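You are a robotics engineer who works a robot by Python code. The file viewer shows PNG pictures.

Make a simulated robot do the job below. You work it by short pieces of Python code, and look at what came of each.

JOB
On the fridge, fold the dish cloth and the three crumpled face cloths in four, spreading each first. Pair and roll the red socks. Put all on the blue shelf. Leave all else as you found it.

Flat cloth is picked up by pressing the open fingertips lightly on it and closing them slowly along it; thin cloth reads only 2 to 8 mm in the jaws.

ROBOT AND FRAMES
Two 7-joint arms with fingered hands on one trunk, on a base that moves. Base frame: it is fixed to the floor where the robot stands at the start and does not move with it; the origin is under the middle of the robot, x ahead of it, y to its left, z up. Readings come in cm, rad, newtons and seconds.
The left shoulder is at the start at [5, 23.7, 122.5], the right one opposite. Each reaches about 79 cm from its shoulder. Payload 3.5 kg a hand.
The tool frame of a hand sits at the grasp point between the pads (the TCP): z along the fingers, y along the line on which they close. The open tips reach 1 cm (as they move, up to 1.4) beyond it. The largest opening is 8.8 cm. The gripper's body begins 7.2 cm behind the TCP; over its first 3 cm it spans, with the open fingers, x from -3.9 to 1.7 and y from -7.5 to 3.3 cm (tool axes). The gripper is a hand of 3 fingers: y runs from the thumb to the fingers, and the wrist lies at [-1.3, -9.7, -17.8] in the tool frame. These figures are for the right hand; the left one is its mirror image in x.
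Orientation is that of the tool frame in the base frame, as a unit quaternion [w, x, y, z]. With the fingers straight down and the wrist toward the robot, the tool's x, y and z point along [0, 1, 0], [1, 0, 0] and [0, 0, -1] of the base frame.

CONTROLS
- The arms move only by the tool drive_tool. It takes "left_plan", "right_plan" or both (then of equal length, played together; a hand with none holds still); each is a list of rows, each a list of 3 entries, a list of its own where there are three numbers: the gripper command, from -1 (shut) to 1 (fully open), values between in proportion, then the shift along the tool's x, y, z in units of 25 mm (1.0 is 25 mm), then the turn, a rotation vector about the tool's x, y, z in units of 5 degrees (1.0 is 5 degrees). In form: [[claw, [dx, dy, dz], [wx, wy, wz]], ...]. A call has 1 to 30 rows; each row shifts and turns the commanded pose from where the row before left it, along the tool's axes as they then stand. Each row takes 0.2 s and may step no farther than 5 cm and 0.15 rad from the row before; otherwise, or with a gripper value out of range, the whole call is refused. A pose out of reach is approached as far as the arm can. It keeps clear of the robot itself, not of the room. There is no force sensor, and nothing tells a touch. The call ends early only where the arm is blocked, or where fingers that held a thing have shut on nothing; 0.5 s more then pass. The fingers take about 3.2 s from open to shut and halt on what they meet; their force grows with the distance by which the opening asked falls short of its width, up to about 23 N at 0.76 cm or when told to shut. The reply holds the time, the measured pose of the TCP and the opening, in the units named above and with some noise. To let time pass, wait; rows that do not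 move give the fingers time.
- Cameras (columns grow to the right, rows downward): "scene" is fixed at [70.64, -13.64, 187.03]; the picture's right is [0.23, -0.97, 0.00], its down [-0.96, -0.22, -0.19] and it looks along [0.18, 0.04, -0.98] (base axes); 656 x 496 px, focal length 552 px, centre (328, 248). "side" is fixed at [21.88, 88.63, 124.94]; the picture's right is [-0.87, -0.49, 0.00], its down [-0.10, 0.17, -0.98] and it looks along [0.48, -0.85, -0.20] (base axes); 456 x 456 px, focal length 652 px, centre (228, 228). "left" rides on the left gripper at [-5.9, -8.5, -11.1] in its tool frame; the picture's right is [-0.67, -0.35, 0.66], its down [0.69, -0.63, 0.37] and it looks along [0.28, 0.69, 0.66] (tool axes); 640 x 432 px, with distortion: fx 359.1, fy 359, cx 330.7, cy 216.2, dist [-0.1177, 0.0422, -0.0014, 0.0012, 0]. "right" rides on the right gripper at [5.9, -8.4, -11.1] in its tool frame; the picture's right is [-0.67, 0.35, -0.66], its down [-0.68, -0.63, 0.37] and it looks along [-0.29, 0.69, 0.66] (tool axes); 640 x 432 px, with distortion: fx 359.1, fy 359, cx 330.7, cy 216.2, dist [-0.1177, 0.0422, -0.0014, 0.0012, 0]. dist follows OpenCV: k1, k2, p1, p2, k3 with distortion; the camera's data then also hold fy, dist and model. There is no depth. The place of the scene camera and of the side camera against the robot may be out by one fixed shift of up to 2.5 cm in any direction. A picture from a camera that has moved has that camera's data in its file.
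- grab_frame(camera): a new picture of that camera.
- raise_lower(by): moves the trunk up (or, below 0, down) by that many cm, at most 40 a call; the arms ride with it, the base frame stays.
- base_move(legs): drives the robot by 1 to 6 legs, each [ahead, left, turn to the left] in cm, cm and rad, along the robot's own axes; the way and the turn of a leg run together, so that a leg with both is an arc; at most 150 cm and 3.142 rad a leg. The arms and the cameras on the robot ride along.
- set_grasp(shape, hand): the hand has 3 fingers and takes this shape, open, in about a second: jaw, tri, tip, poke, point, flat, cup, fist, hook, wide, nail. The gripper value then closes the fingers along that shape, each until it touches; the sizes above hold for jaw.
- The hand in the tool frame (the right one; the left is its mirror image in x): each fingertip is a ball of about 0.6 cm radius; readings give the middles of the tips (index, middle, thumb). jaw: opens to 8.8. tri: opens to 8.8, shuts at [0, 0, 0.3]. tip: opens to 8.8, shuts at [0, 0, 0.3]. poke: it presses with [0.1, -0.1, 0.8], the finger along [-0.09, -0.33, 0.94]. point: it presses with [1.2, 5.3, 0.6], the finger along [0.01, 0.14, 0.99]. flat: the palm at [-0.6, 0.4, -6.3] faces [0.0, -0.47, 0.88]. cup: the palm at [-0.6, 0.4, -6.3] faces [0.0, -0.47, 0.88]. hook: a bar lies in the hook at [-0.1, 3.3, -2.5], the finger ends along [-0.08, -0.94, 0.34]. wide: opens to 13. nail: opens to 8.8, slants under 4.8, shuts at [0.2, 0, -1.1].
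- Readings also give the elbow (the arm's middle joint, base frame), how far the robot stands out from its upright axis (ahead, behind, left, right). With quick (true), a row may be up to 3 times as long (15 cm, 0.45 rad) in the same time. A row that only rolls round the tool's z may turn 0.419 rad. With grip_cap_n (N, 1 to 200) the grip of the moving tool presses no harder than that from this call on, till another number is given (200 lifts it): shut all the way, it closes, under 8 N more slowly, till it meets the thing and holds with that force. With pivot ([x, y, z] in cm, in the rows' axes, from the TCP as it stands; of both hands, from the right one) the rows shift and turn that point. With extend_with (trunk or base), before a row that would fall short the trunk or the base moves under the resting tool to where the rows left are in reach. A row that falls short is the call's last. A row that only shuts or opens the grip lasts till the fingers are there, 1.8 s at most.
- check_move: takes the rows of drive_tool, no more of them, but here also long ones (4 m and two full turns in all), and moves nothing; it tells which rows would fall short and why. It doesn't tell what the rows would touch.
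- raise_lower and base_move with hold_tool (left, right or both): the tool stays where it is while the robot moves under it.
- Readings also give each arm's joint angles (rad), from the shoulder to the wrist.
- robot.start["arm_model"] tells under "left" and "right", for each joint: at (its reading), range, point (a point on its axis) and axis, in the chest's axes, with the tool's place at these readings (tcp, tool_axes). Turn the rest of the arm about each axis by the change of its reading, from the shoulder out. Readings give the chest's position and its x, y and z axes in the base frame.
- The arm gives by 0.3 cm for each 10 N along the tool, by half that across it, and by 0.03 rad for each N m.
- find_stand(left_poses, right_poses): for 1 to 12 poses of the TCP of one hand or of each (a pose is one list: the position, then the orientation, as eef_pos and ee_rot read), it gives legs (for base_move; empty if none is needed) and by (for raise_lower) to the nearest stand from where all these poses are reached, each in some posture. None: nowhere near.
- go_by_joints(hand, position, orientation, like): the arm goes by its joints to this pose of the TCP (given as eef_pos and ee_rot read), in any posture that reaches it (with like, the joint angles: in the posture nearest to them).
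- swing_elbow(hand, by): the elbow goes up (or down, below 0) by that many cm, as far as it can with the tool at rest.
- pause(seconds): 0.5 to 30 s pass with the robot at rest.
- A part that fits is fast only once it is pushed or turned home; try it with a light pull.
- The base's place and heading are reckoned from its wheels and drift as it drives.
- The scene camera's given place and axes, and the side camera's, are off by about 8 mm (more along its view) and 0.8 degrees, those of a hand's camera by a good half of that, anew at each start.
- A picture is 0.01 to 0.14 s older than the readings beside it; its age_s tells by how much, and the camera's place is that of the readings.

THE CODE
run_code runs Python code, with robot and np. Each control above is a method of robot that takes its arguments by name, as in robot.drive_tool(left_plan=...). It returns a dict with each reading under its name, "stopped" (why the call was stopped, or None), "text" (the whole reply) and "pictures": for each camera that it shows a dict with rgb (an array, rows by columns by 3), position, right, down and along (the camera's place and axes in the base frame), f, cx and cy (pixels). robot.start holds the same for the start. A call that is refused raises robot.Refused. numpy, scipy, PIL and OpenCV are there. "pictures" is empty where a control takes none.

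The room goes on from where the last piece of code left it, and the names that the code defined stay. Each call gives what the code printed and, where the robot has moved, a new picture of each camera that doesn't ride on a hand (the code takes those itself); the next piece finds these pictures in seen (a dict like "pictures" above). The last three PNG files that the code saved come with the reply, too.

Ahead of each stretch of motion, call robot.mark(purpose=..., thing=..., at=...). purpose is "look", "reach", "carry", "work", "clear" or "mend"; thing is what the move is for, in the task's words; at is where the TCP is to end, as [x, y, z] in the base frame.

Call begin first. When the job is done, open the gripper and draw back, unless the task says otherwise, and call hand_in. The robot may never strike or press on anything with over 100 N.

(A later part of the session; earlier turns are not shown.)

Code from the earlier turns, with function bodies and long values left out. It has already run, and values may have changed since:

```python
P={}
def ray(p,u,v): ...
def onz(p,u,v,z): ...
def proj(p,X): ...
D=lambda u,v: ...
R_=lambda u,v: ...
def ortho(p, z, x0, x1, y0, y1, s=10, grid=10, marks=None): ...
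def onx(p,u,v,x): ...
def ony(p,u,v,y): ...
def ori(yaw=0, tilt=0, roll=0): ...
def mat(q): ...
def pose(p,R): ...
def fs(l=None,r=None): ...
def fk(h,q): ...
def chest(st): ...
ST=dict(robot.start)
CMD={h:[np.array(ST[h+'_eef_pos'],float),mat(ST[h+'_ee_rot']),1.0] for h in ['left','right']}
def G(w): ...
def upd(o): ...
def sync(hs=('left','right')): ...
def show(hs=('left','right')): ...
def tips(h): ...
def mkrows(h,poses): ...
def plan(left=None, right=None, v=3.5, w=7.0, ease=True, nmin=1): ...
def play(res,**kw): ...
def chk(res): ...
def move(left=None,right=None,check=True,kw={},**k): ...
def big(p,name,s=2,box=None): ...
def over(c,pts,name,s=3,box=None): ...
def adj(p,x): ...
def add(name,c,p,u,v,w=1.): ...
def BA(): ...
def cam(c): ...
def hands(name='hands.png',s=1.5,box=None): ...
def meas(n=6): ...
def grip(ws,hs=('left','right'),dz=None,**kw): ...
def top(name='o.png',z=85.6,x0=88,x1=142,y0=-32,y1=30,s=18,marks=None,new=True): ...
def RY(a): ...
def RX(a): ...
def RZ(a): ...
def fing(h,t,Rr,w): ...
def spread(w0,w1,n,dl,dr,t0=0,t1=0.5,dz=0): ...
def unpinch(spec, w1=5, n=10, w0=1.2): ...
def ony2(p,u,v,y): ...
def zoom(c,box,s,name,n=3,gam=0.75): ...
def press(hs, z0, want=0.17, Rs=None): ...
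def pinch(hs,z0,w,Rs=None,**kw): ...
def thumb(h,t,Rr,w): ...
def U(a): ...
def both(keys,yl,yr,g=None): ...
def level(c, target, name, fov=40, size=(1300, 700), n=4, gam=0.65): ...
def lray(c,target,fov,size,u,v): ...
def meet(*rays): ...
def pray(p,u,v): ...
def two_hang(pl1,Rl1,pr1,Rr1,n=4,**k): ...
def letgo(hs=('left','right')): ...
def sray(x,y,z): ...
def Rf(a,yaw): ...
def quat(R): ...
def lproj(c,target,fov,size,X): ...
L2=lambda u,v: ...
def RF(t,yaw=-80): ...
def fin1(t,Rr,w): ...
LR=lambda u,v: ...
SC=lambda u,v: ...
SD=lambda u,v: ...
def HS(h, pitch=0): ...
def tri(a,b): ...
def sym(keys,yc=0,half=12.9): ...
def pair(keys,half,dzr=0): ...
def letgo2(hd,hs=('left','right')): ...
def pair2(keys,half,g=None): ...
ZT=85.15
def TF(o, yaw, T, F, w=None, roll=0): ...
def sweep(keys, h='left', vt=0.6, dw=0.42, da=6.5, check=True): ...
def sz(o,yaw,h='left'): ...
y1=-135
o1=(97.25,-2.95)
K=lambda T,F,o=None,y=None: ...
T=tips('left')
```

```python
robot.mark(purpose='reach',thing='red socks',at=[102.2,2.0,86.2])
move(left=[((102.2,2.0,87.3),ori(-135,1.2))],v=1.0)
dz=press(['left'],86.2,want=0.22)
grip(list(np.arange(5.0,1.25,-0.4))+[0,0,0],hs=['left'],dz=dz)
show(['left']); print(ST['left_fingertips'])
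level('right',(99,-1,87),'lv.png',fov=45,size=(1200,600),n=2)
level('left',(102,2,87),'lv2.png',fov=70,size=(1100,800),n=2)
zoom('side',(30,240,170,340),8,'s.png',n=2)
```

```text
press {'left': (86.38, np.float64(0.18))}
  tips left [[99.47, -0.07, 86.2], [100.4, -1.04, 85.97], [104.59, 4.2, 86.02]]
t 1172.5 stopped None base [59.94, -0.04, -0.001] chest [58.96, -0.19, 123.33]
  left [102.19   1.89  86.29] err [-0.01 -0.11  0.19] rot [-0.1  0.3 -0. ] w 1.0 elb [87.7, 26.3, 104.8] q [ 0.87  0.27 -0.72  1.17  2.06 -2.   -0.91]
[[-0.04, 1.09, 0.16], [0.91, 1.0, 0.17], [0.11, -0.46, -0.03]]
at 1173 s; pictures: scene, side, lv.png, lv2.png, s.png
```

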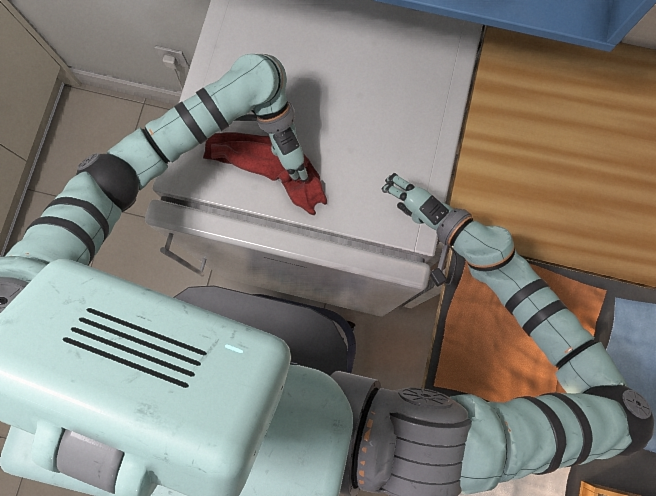

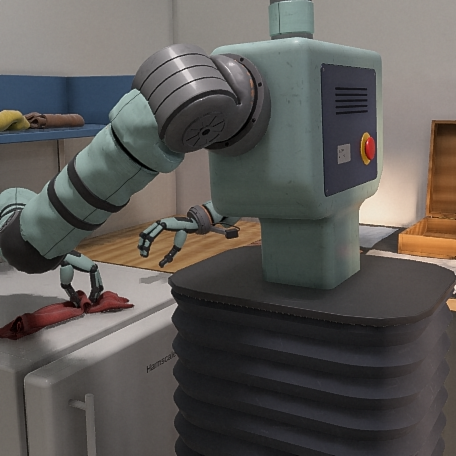

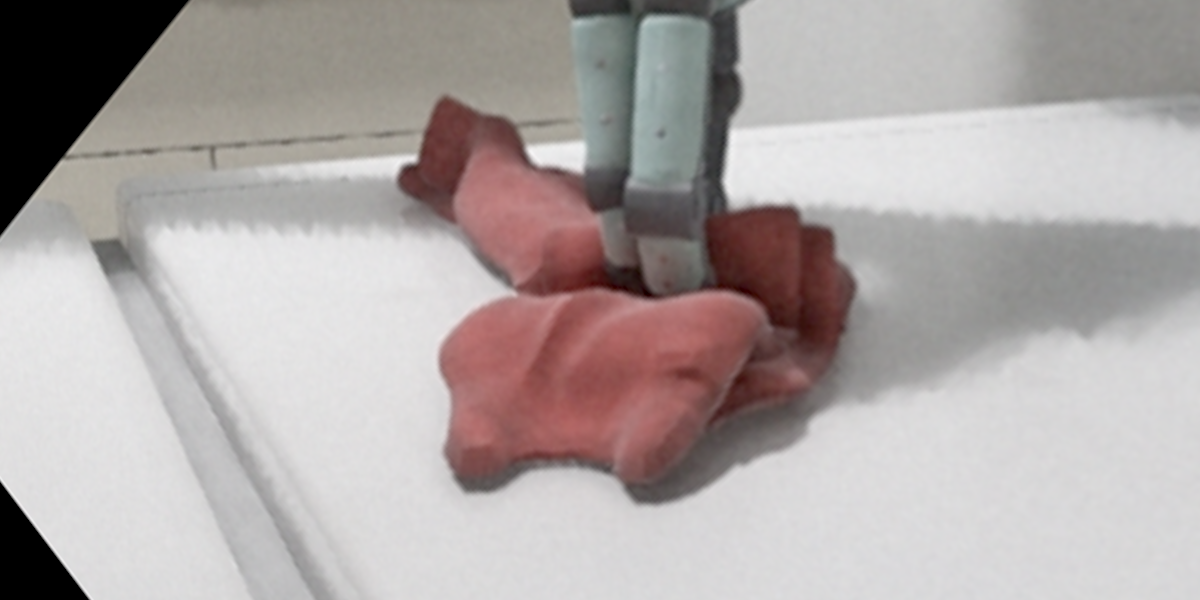

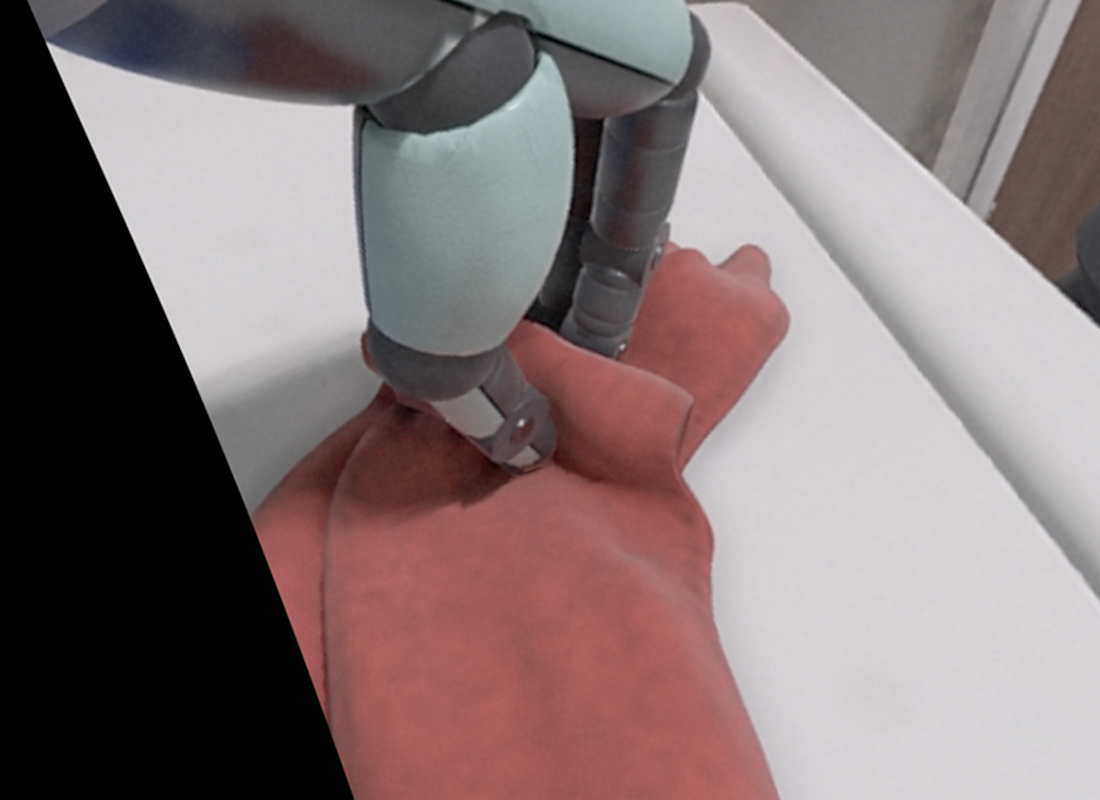

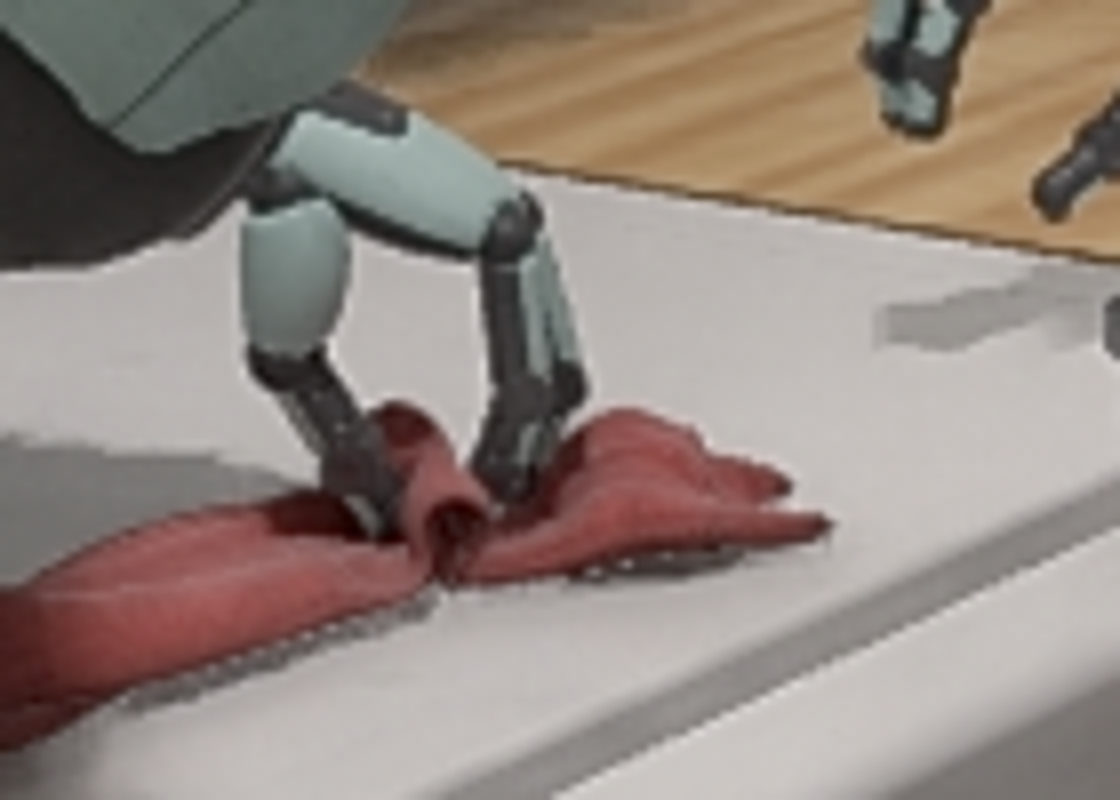

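```python
robot.mark(purpose='work',thing='red socks',at=[105.5,-4,90.8])
move(left=[((102.5,1.3,88.3),ori(-132,8)),((104,-1.5,90.3),ori(-123,24)),((105.5,-4,90.8),ori(-115,33))],right=[((100,-18,91),ori(60,36),G(5)),((100,-17.5,90.3),ori(63,38),G(5)),((99.9,-17,89.8),ori(65,40),G(5))],v=1.3,w=5)
show(); print(ST['left_fingertips'])
level('right',(104,-7,89),'lv.png',fov=55,size=(1200,700),n=2)
level('left',(104,-7,89),'lv2.png',fov=70,size=(1100,800),n=2)
zoom('side',(40,220,200,340),7,'s.png',n=2)
```

```text
t 1175.0 stopped None base [59.94, -0.04, -0.001] chest [59.01, -0.2, 123.33]
  left [105.53  -4.09  90.88] err [ 0.03 -0.09  0.08] rot [ 0.  -0.   0.1] w 0.98 elb [88.0, 23.1, 104.9] q [ 0.89  0.15 -0.47  0.83  2.33 -1.84 -1.04]
  right [ 99.79 -16.96  89.8 ] err [-0.11  0.04  0.  ] rot [-0.   0.2 -0.3] w 4.9 elb [70.4, -49.2, 108.0] q [ 0.27  1.07 -0.75  1.82 -0.63  0.52  1.18]
[[-0.15, 1.17, 0.25], [0.91, 1.0, 0.17], [0.08, -0.43, 0.04]]
at 1175 s; pictures: scene, side, lv.png, lv2.png, s.png
```

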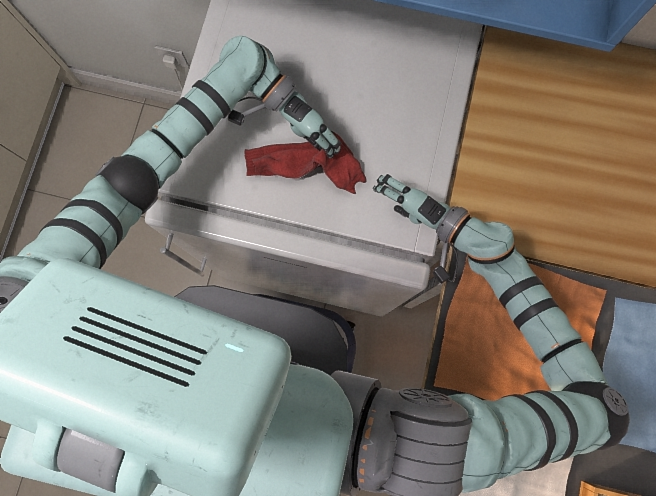

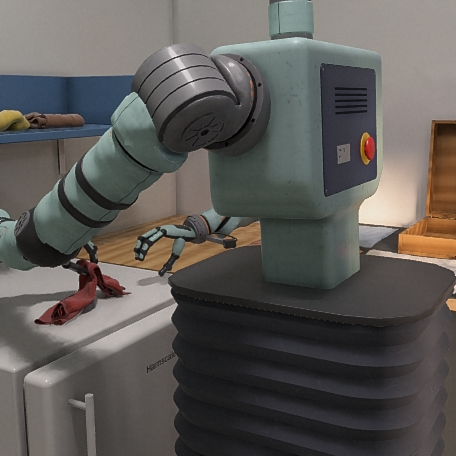

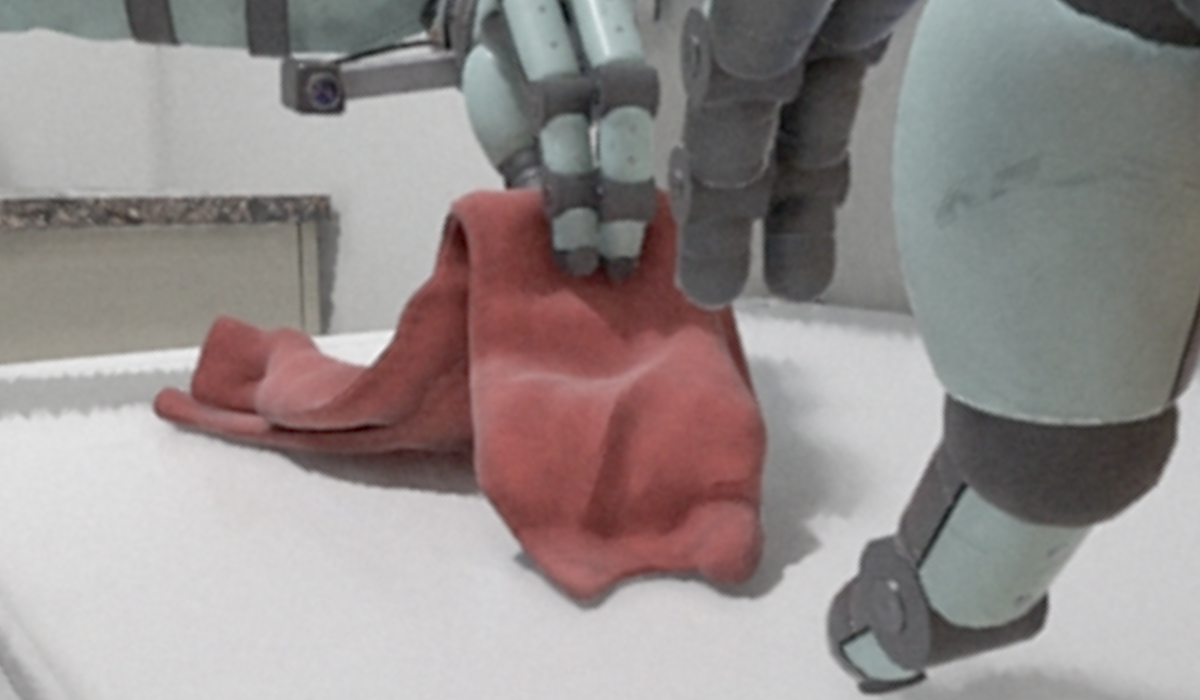

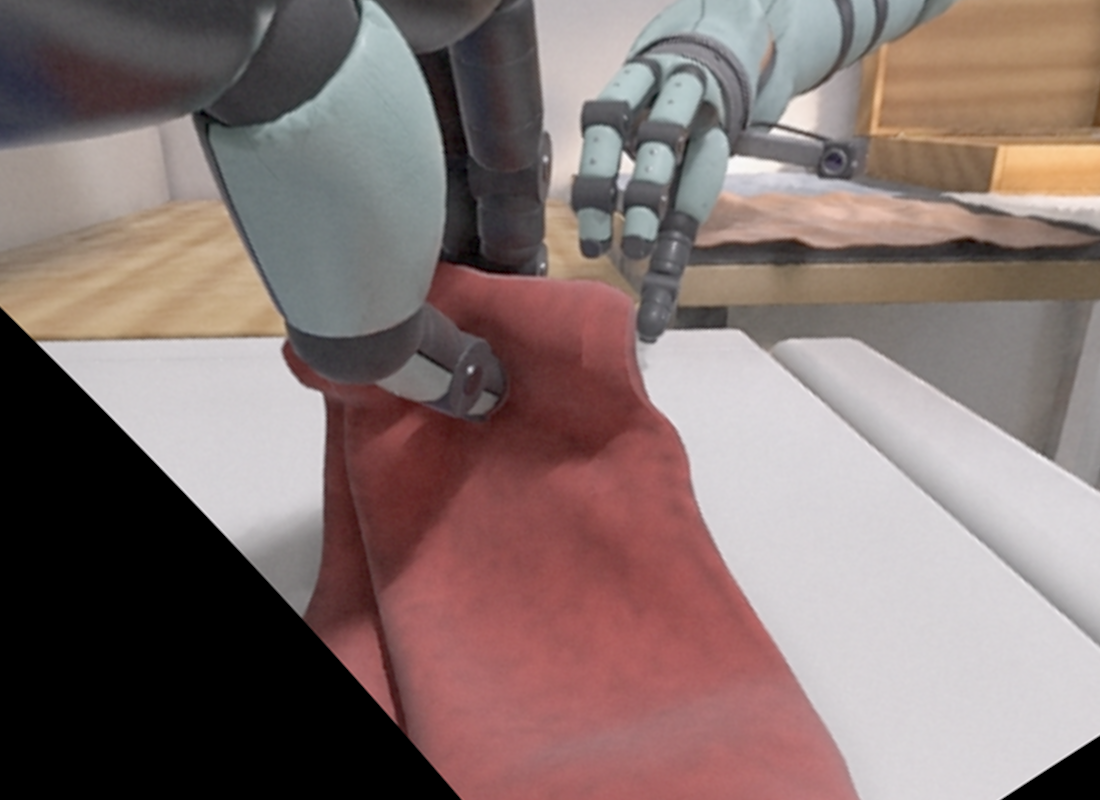

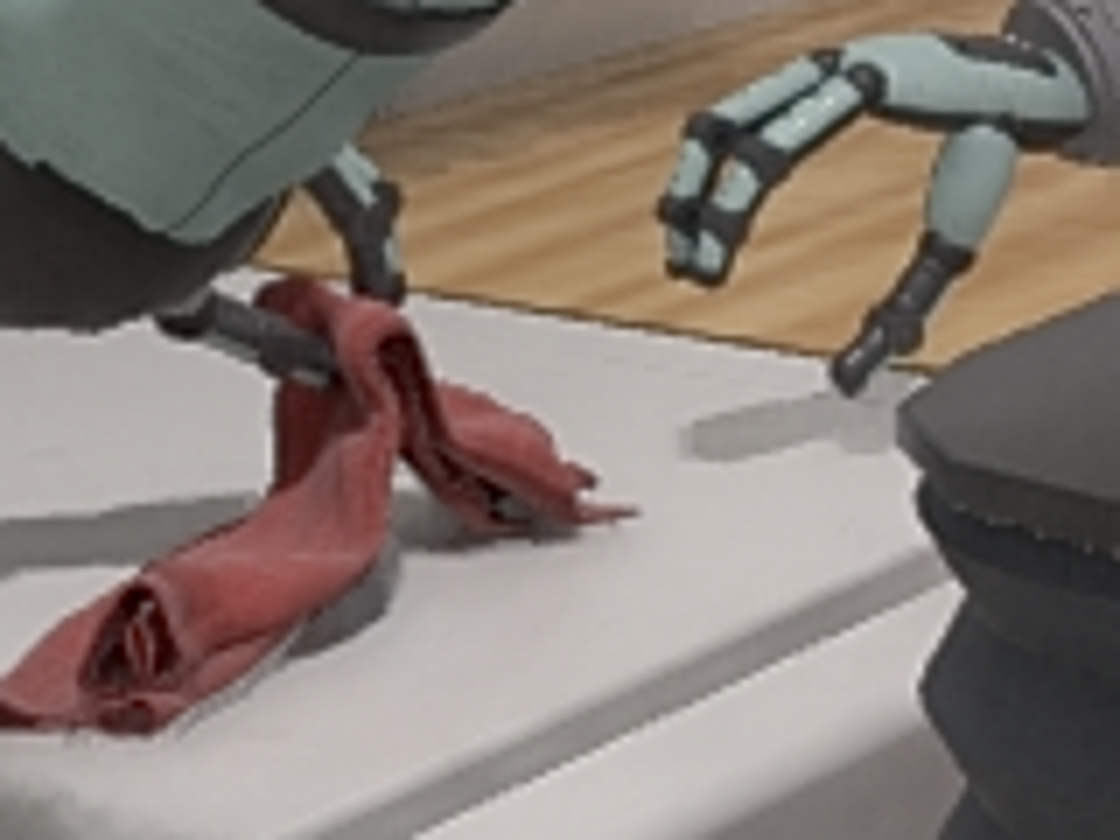

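```python
PT=np.array([1.2,5.3,0.05])
def bar(t,Rr): return (np.array(t,float)-Rr@PT,Rr,1.0)
uu=np.array([np.cos(np.radians(-115)),np.sin(np.radians(-115)),0]); nn=np.array([-uu[1],uu[0],0]); O=np.array([105.5,-4,ZT])
B=lambda s,n,z,t=-81,y=155:bar(O-uu*s+nn*n+[0,0,z],ori(y,t))
ks=[((99,-18,95),ori(80,15),1.0),((97.5,-15,97),ori(115,-30),1.0),((96.5,-7,96),ori(145,-65),1.0),B(-1.3,-7,2.0)]
more=[B(-1.3,1.5,0.8),B(-3,1.5,1.5),B(-1.5,1.5,4),B(2.5,1.5,2),B(2.5,-6,3),B(10,-3,4)]
print([k[0].round(1) for k in ks[3:]+more])
print(chk(plan(right=ks)),chk(plan(right=ks+more)))
```

```text
[array([99.8, -1.5, 92.4]), array([107.5,  -5.1,  91.2]), array([106.8,  -6.6,  91.9]), array([107.4,  -5.2,  94.4]), array([109.1,  -1.6,  92.4]), array([102.3,   1.6,  93.4]), array([108.2,   7.1,  94.4])]
right hand would fall short: row 29, 30 (row 29: the arm would meet the other arm; short by 2.0 cm and 0.0 rad; the last pose is in reach with the trunk moved by -5.0 cm; with extend_with the robot looks for a place from which the rows are in reach)
right fingertips at the last pose, as now bent (base frame): [[107.8, 6.8, 91.4], [108.3, 8.1, 91.3], [108.8, 6.9, 97.5]]
True False
at 1175 s; pictures: scene, side
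```

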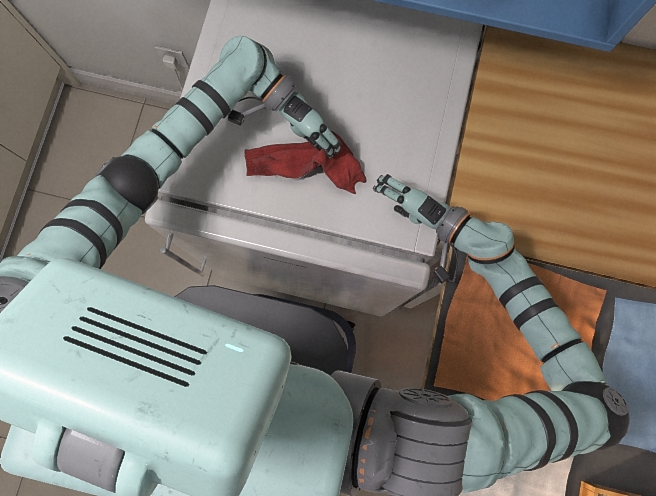

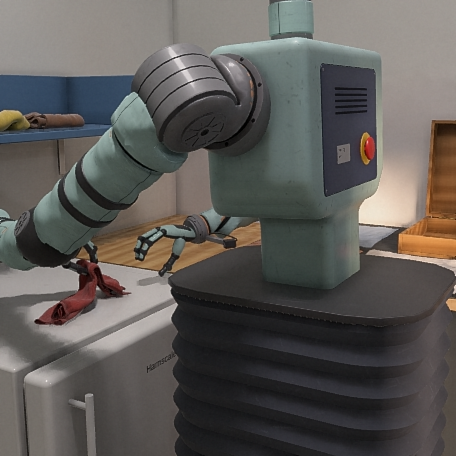

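```python
robot.mark(purpose='reach',thing='red socks',at=[98.9,-1.1,92.4])
o=robot.set_grasp(shape='point',hand='right'); upd(o); CMD['right'][2]=1.0
print(o['stopped'],ST['right_fingertips'],ST['right_width'])
ks=[((98.5,-18,95),ori(80,15),1.0),((96.5,-15,97),ori(115,-30),1.0),((95.5,-7,96),ori(145,-65),1.0),B(-1.3,-8,2.0)]
lk=[((105.5,-4,90.8+0.4*(i+1)),ori(-115,33+i*0.7)) for i in range(4)]
move(left=lk,right=ks,v=3,w=7.5)
show(); print(tips('right'))
level('right',(103,-5,88),'lv.png',fov=75,size=(1100,800),n=2)
level('left',(102,-4,89),'lv2.png',fov=80,size=(1100,800),n=2)
zoom('side',(40,220,200,340),7,'s.png',n=2)
```

```text
None [[1.21, 5.44, -0.07], [-0.79, -0.57, -4.69], [1.68, 3.45, -1.87]] 0.0
t 1182.2 stopped None base [59.94, -0.04, -0.001] chest [59.07, 0.02, 123.33]
  left [105.49  -4.09  92.52] err [-0.01 -0.09  0.12] rot [ 0.1 -0.2  0.1] w 0.98 elb [87.9, 23.5, 104.9] q [ 0.89  0.16 -0.46  0.88  2.36 -1.85 -0.99]
  right [98.81 -0.91 92.38] err [-0.1   0.13 -0.01] rot [-0.2  0.2 -0. ] w 0.0 elb [91.2, -9.0, 127.8] q [ 1.91 -0.05 -2.11  1.77 -2.45  1.61  2.32]
[[97.6  -1.64 87.21]
 [94.88  1.83 93.7 ]
 [95.78 -1.04 90.17]]
at 1182 s; pictures: scene, side, lv.png, lv2.png, s.png
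```

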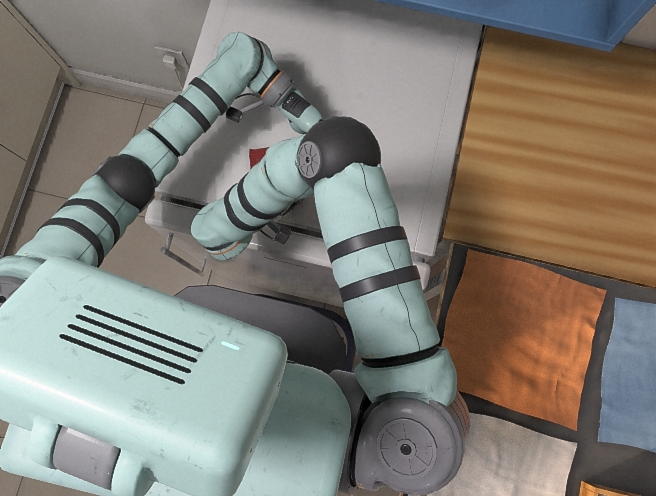

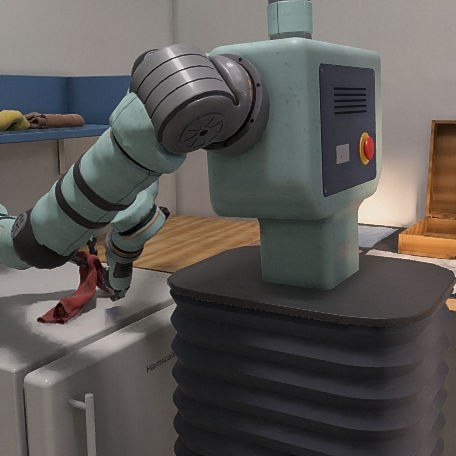

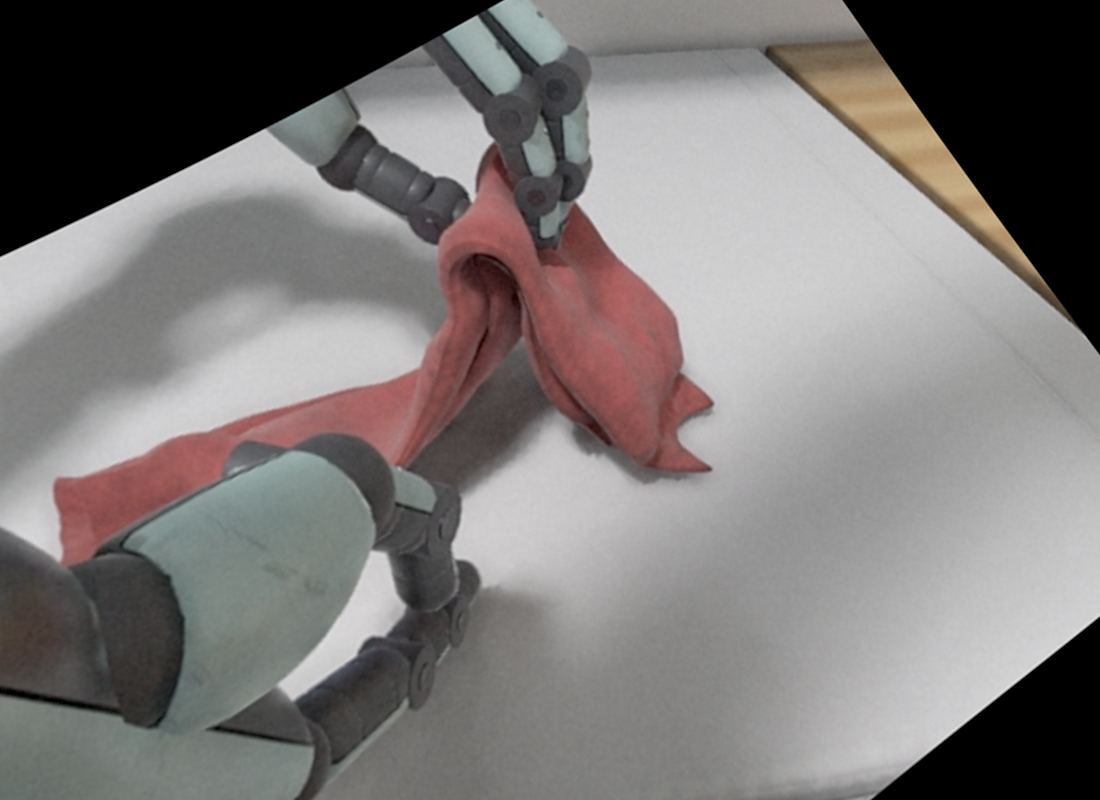

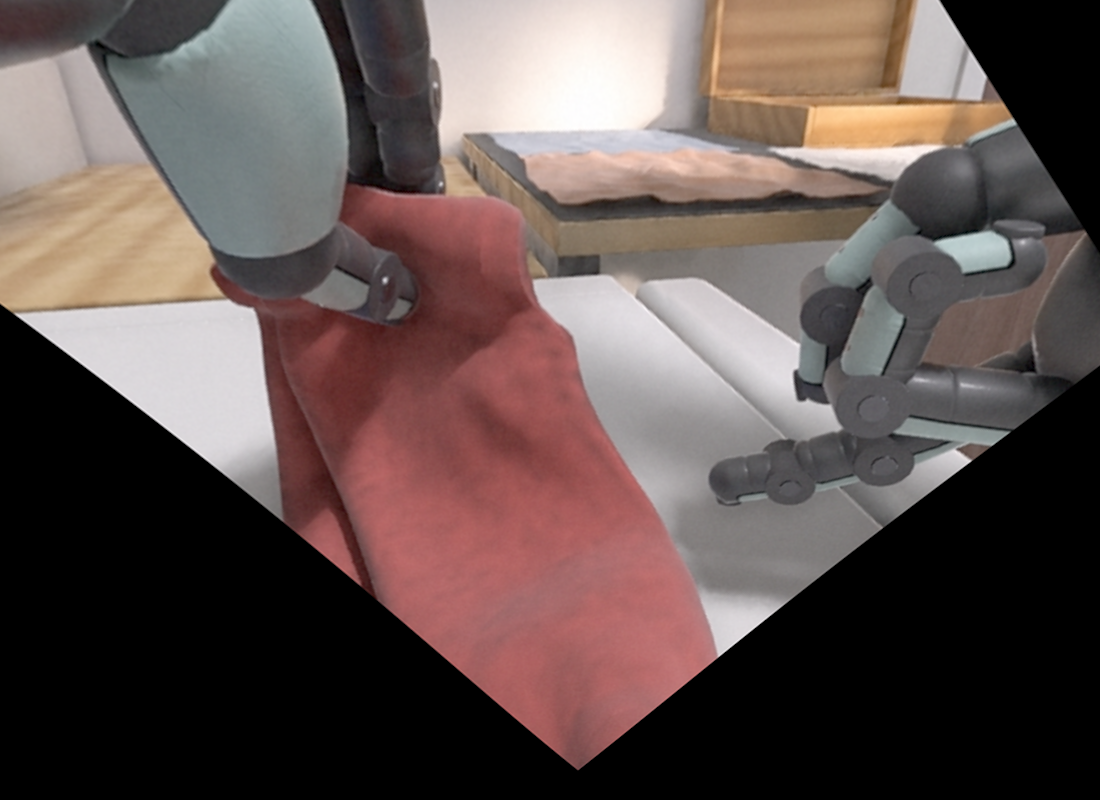

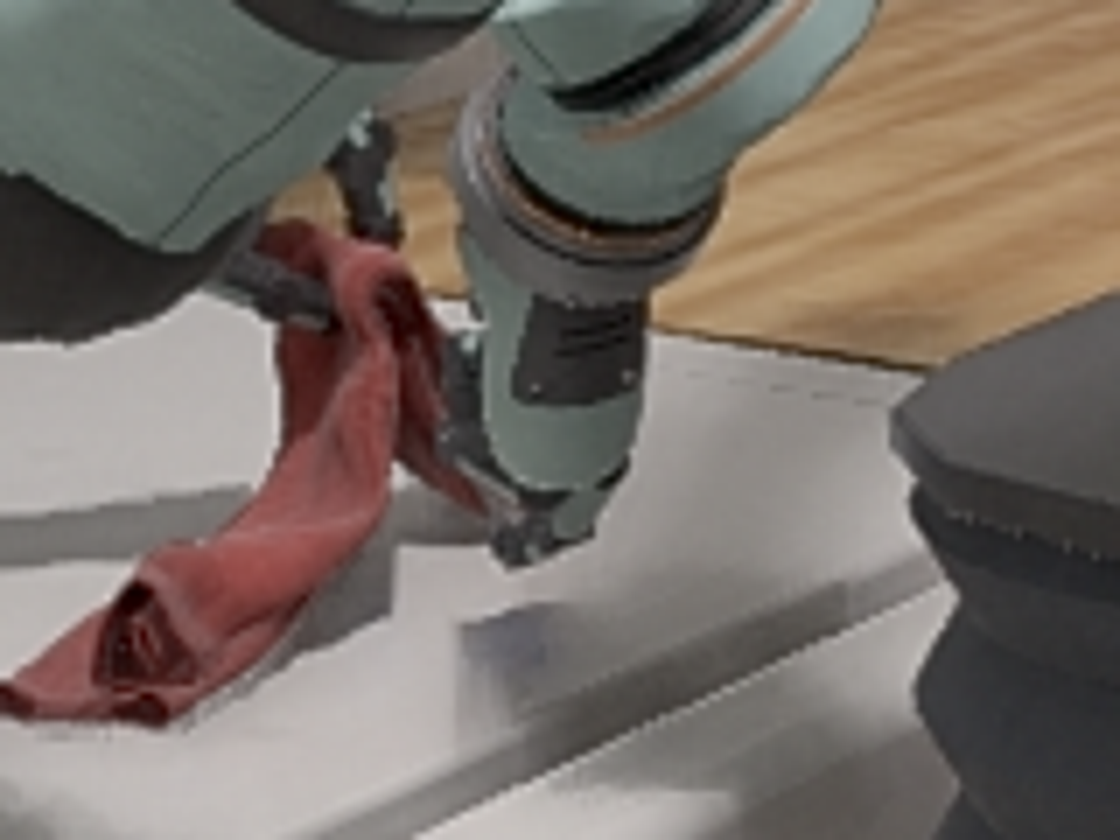

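```python
def snz(X): d=np.array(X)-O; return np.round([-d@uu,d@nn,d[2]],2)
cr=P['right']['position']; print(cr,snz(cr))
def lz(c,tg,fov,size,u,v,z):
    o,d=lray(c,tg,fov,size,u,v); return o+d*(z-o[2])/d[2]
def ln(c,tg,fov,size,u,v,n):
    o,d=lray(c,tg,fov,size,u,v); return o+d*(n-(o-O)@nn)/(d@nn)
a=((103,-5,88),75,(1100,800))
for nm,px in dict(up_near=(710,468),up_far=(712,403),notch=(677,432),lo_near=(608,443),shadow=(578,428),legfoot=(400,466)).items():
    print(nm,[snz(lz(cr,*a,*px,z)) for z in (85.3,86.3,87.3)])
for nm,px in dict(apex=(470,250),flapmid=(525,320),flaplow=(550,390),legmid=(425,370)).items():
    print(nm,[snz(ln(cr,*a,*px,n)) for n in (-3.1,0)])
level('right',(104,-7,88),'lv.png',fov=36,size=(1200,1000),n=4,gam=0.55)
print([snz(t) for t in tips('left')])
```

```text
[ 87.38  -2.22 102.87] [ -6.04 -17.18  17.72]
up_near [array([-7.09, -0.85,  0.15]), array([-7.03, -1.78,  1.15]), array([-6.97, -2.71,  2.15])]
up_far [array([-6.85,  2.28,  0.15]), array([-6.8 ,  1.17,  1.15]), array([-6.76,  0.06,  2.15])]
notch [array([-5.83,  0.51,  0.15]), array([-5.85, -0.5 ,  1.15]), array([-5.86, -1.5 ,  2.15])]
lo_near [array([-3.66, -0.6 ,  0.15]), array([-3.79, -1.55,  1.15]), array([-3.93, -2.49,  2.15])]
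shadow [array([-2.52, -0.17,  0.15]), array([-2.72, -1.14,  1.15]), array([-2.92, -2.11,  2.15])]
legfoot [array([ 2.7 , -3.36,  0.15]), array([ 2.2 , -4.15,  1.15]), array([ 1.7 , -4.94,  2.15])]
apex [array([-0.3 , -3.1 ,  8.54]), array([0.96, 0.  , 6.52])]
flapmid [array([-1.64, -3.1 ,  6.71]), array([-0.67, -0.  ,  4.28])]
flaplow [array([-2.3 , -3.1 ,  4.45]), array([-1.47,  0.  ,  1.52])]
legmid [array([ 1.4 , -3.1 ,  4.35]), array([3.03, 0.  , 1.41])]
[array([-1.19, -0.12,  7.83]), array([-1.  ,  0.94,  7.8 ]), array([0.24, 0.11, 7.09])]
at 1182 s; pictures: lv.png
```

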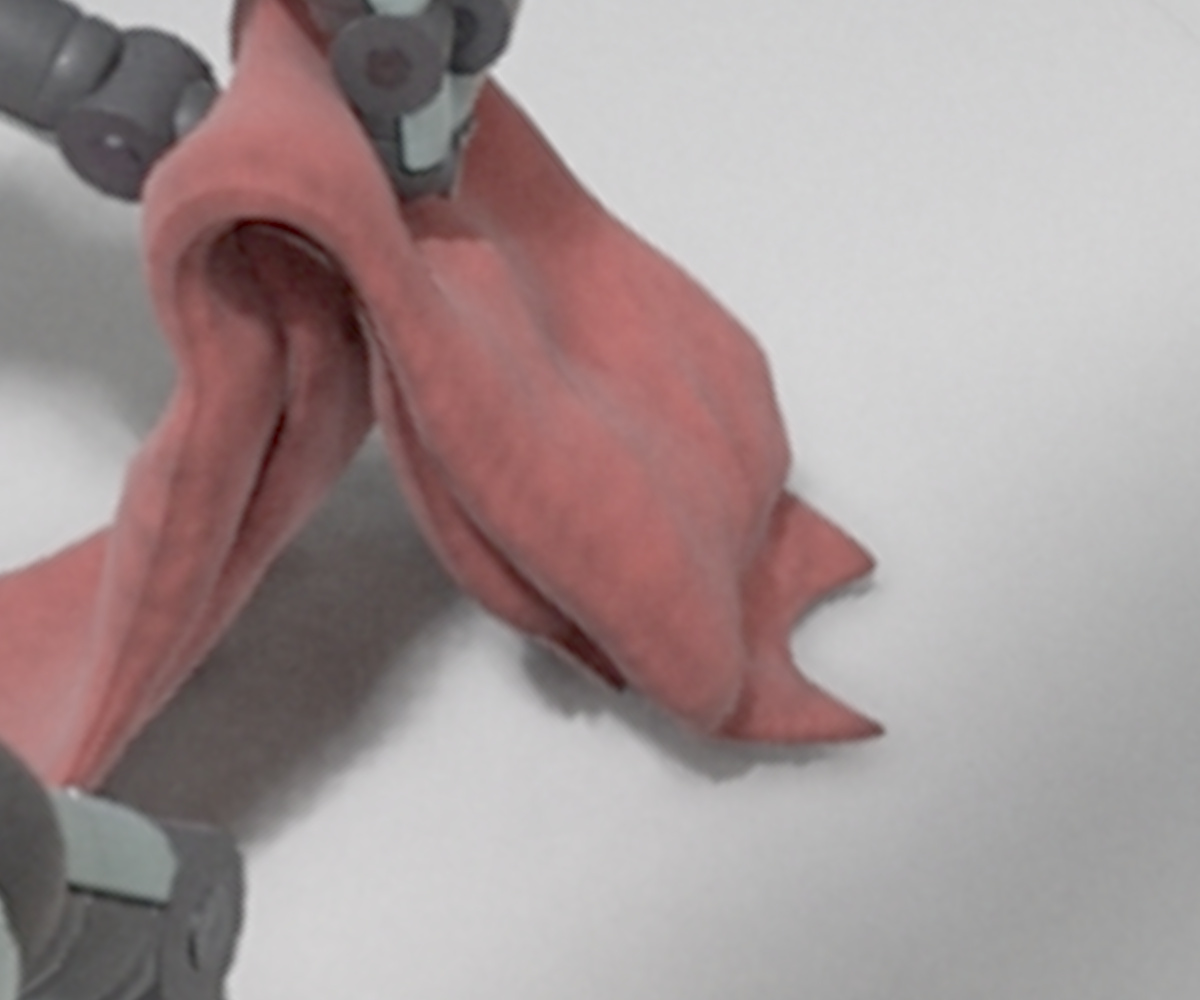

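```python
robot.mark(purpose='work',thing='red socks',at=[104.5,-4.6,91.2])
PT=np.array([1.21,5.44,-0.07])
Lp=lambda s,z,t,n=0:(O-uu*s+nn*n+[0,0,z],ori(-115,t))
move(right=[B(-1.4,-5,1.2),B(-1.6,-1.4,0.85)],v=1.2)
move(left=[Lp(0.6,5.6,38),Lp(1.0,3.9,38)],right=[B(-1.9,-1.2,0.85),B(-2.3,-0.7,0.9)],v=0.6)
show(); print([snz(t) for t in tips('left')],snz(tips('right')[0]))
level('right',(104,-6,87),'lv.png',fov=65,size=(1100,800),n=2,gam=0.55)
level('left',(103,-4,87.5),'lv2.png',fov=70,size=(1100,800),n=2,gam=0.55)
```

```text
t 1186.0 stopped None base [59.94, -0.04, -0.001] chest [59.1, 0.0, 123.31]
  left [105.97  -3.23  89.09] err [ 0.05 -0.14  0.04] rot [0.1 0.2 0. ] w 0.98 elb [88.6, 21.7, 105.8] q [ 0.94  0.11 -0.41  0.6   2.4  -1.93 -1.16]
  right [105.19  -5.01  91.39] err [-0.05  0.07 -0.02] rot [-0.2  0.2 -0. ] w 0.0 elb [93.6, -14.5, 126.7] q [ 1.81  0.12 -2.15  1.71 -2.57  1.53  2.21]
[array([-0.18, -0.05,  4.46]), array([0.  , 1.01, 4.42]), array([1.21, 0.18, 3.64])] [-2.22 -0.64  1.07]
at 1186 s; pictures: scene, side, lv.png, lv2.png
```

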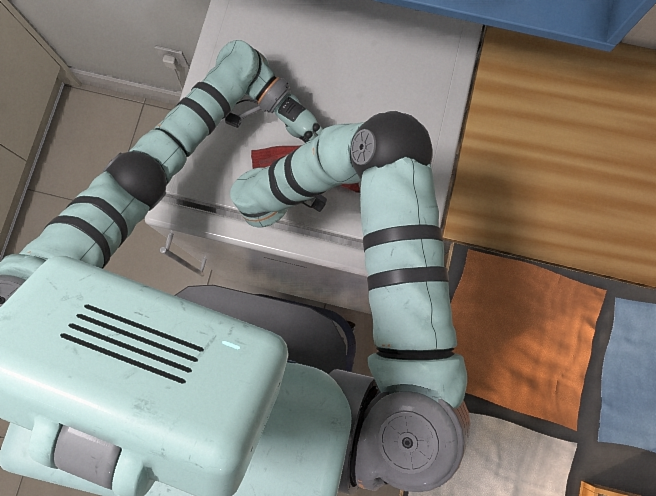

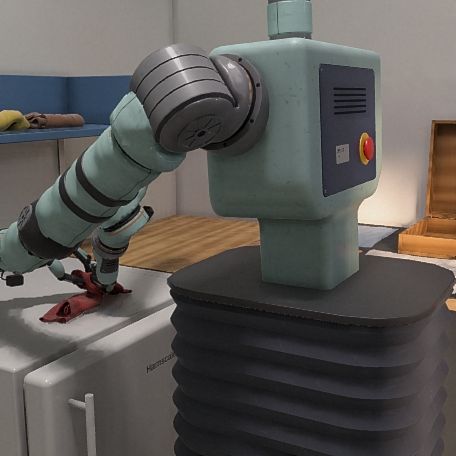

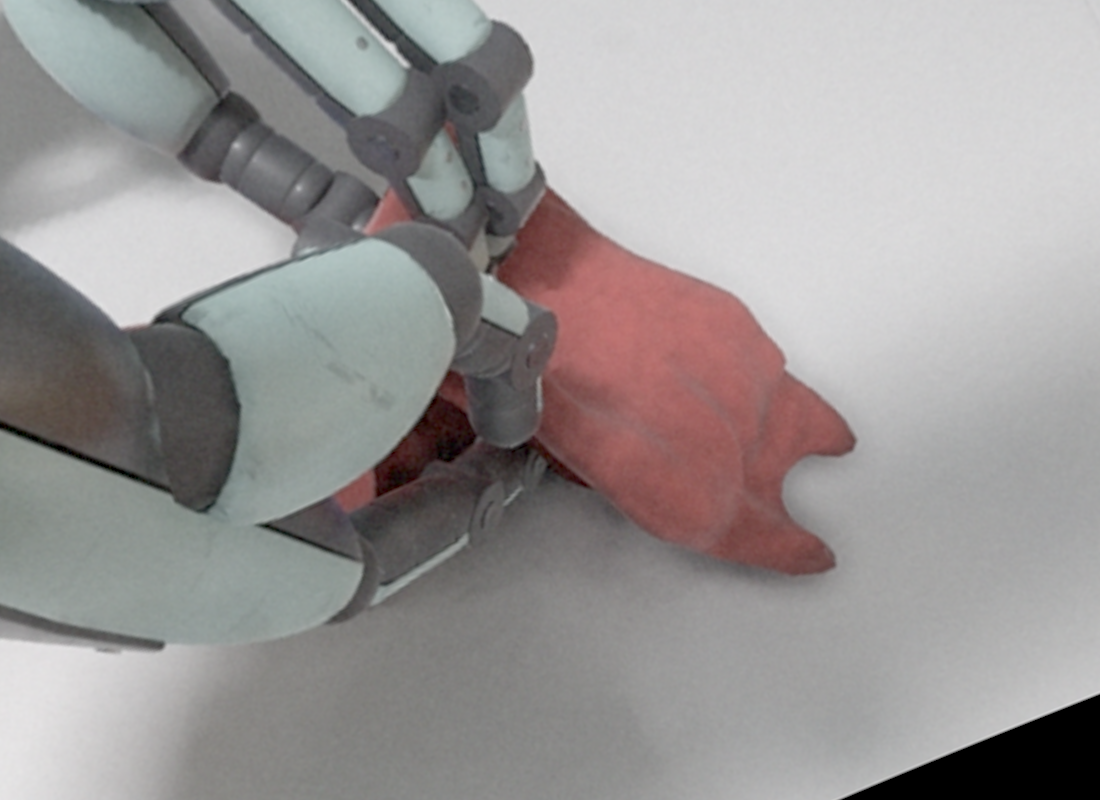

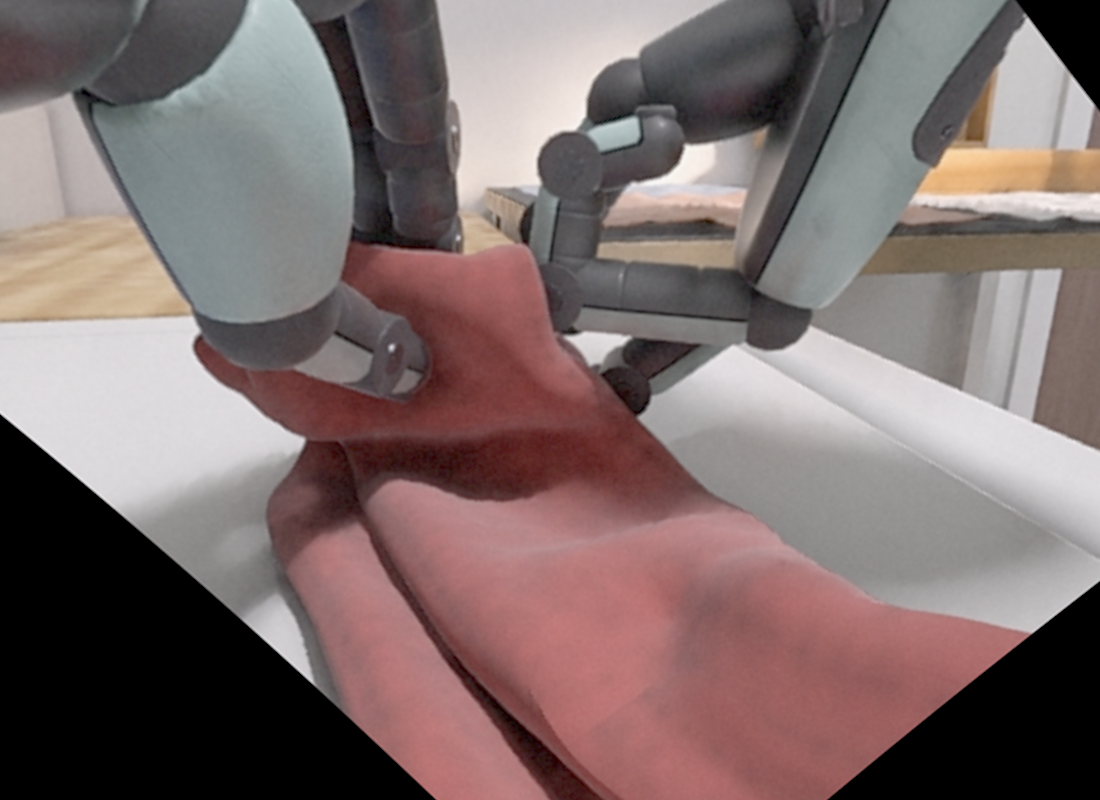

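```python
move(left=[Lp(0,3.8,32),Lp(-1.8,2.8,18),Lp(-3.2,1.6,4)],right=[B(-3.8,-0.6,1.3),B(-5.8,-0.4,1.3),B(-7.2,-0.3,1.0)],v=0.7,w=4)
show(); print([snz(t) for t in tips('left')],snz(tips('right')[0]))
level('right',O+uu*7+[0,0,1.5],'lv.png',fov=65,size=(1100,800),n=2,gam=0.55)
level('left',O+uu*4+[0,0,1.5],'lv2.png',fov=75,size=(1100,800),n=2,gam=0.55)
```

```text
t 1189.1 stopped None base [59.94, -0.04, -0.001] chest [59.08, -0.05, 123.31]
  left [104.12  -7.01  86.88] err [-0.03 -0.11  0.13] rot [-0.2  0.2  0.1] w 0.9 elb [88.2, 21.5, 105.3] q [ 0.93  0.13 -0.73  1.05  1.84 -1.64 -0.78]
  right [103.44  -9.62  91.48] err [-0.09  0.07 -0.03] rot [-0.2  0.2 -0. ] w 0.0 elb [94.2, -17.2, 127.7] q [ 1.82  0.22 -2.21  1.89 -2.66  1.55  2.31]
[array([-4.34, -0.03,  1.66]), array([-4.26,  0.89,  1.63]), array([-2.75,  0.11,  1.74])] [-7.14 -0.28  1.16]
at 1190 s; pictures: scene, side, lv.png, lv2.png
```

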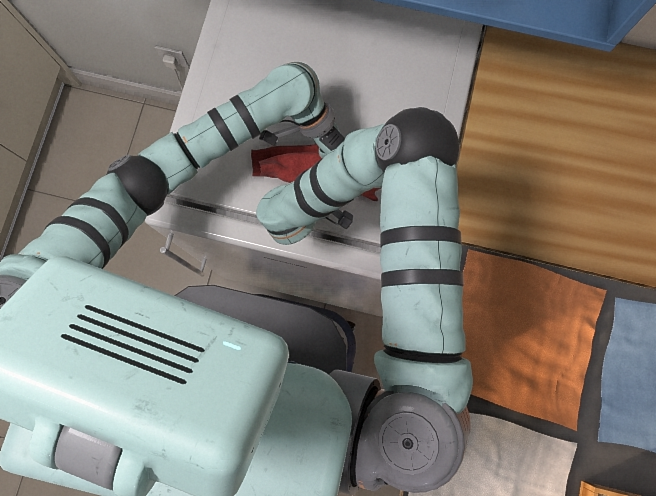

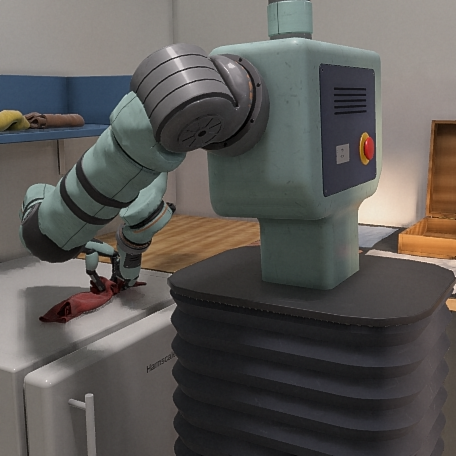

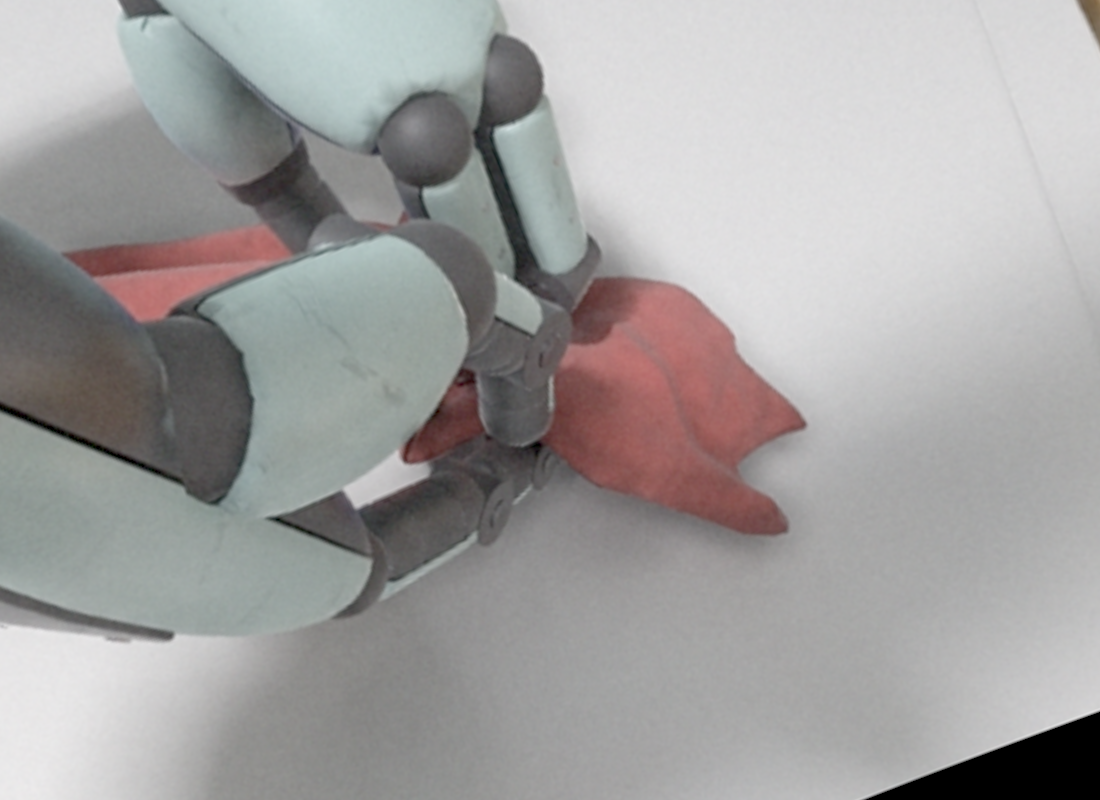

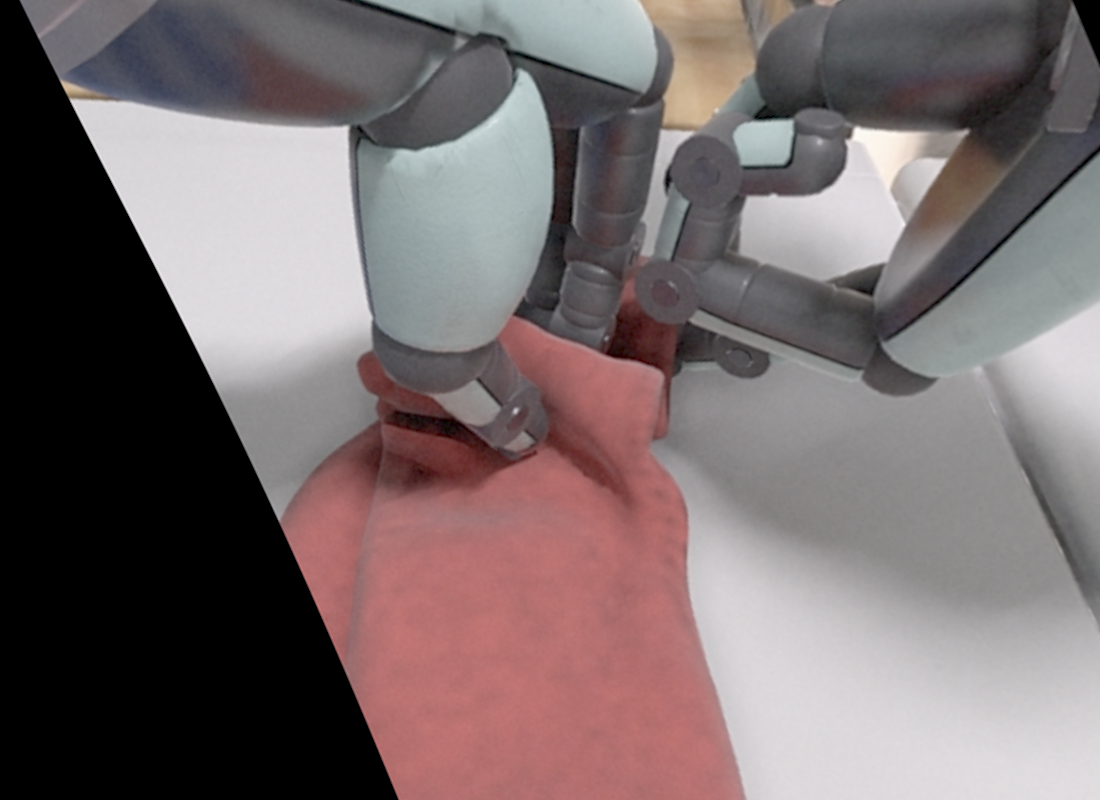

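```python
o1=tuple(O[:2]); y1=-115
move(left=[Lp(-3.2,1.15,1.5)],v=0.5,ease=False)
print(ST['left_eef_pos'],CMD['left'][0])
f=-4.3; z=0.86
rows=[TF(o1,y1,(f+1.24+w,z),(f,z+0.03)) for w in [1.0,1.2,1.6,2.0,2.4,2.8,3.2,3.6,4.0,4.4,4.8,5.2,5.5,5.5]]
res={'left':rows}
if chk(res): play(res)
show(); print([snz(t) for t in tips('left')],snz(tips('right')[0]))
level('right',O+uu*7+[0,0,1.5],'lv.png',fov=65,size=(1100,800),n=2,gam=0.55)
level('left',O+uu*3+[0,0,1.5],'lv2.png',fov=75,size=(1100,800),n=2,gam=0.55)
```

```text
[104.14, -6.97, 86.38] [104.15  -6.9   86.3 ]
t 1194.1 stopped None base [59.94, -0.04, -0.001] chest [59.02, 0.01, 123.31]
  left [105.15  -4.84  86.47] err [ 0.04 -0.    0.21] rot [ 0.1 -0.   0.2] w 4.32 elb [88.5, 22.4, 105.6] q [ 0.94  0.16 -0.73  1.04  1.84 -1.66 -0.79]
  right [103.43  -9.58  91.49] err [-0.1   0.11 -0.02] rot [-0.2  0.2 -0. ] w 0.0 elb [94.3, -17.2, 127.7] q [ 1.82  0.22 -2.21  1.89 -2.66  1.55  2.31]
[array([-3.3 , -0.49,  1.11]), array([-3.73,  1.01,  1.03]), array([1.79, 0.04, 0.93])] [-7.11 -0.31  1.17]
at 1195 s; pictures: scene, side, lv.png, lv2.png
```

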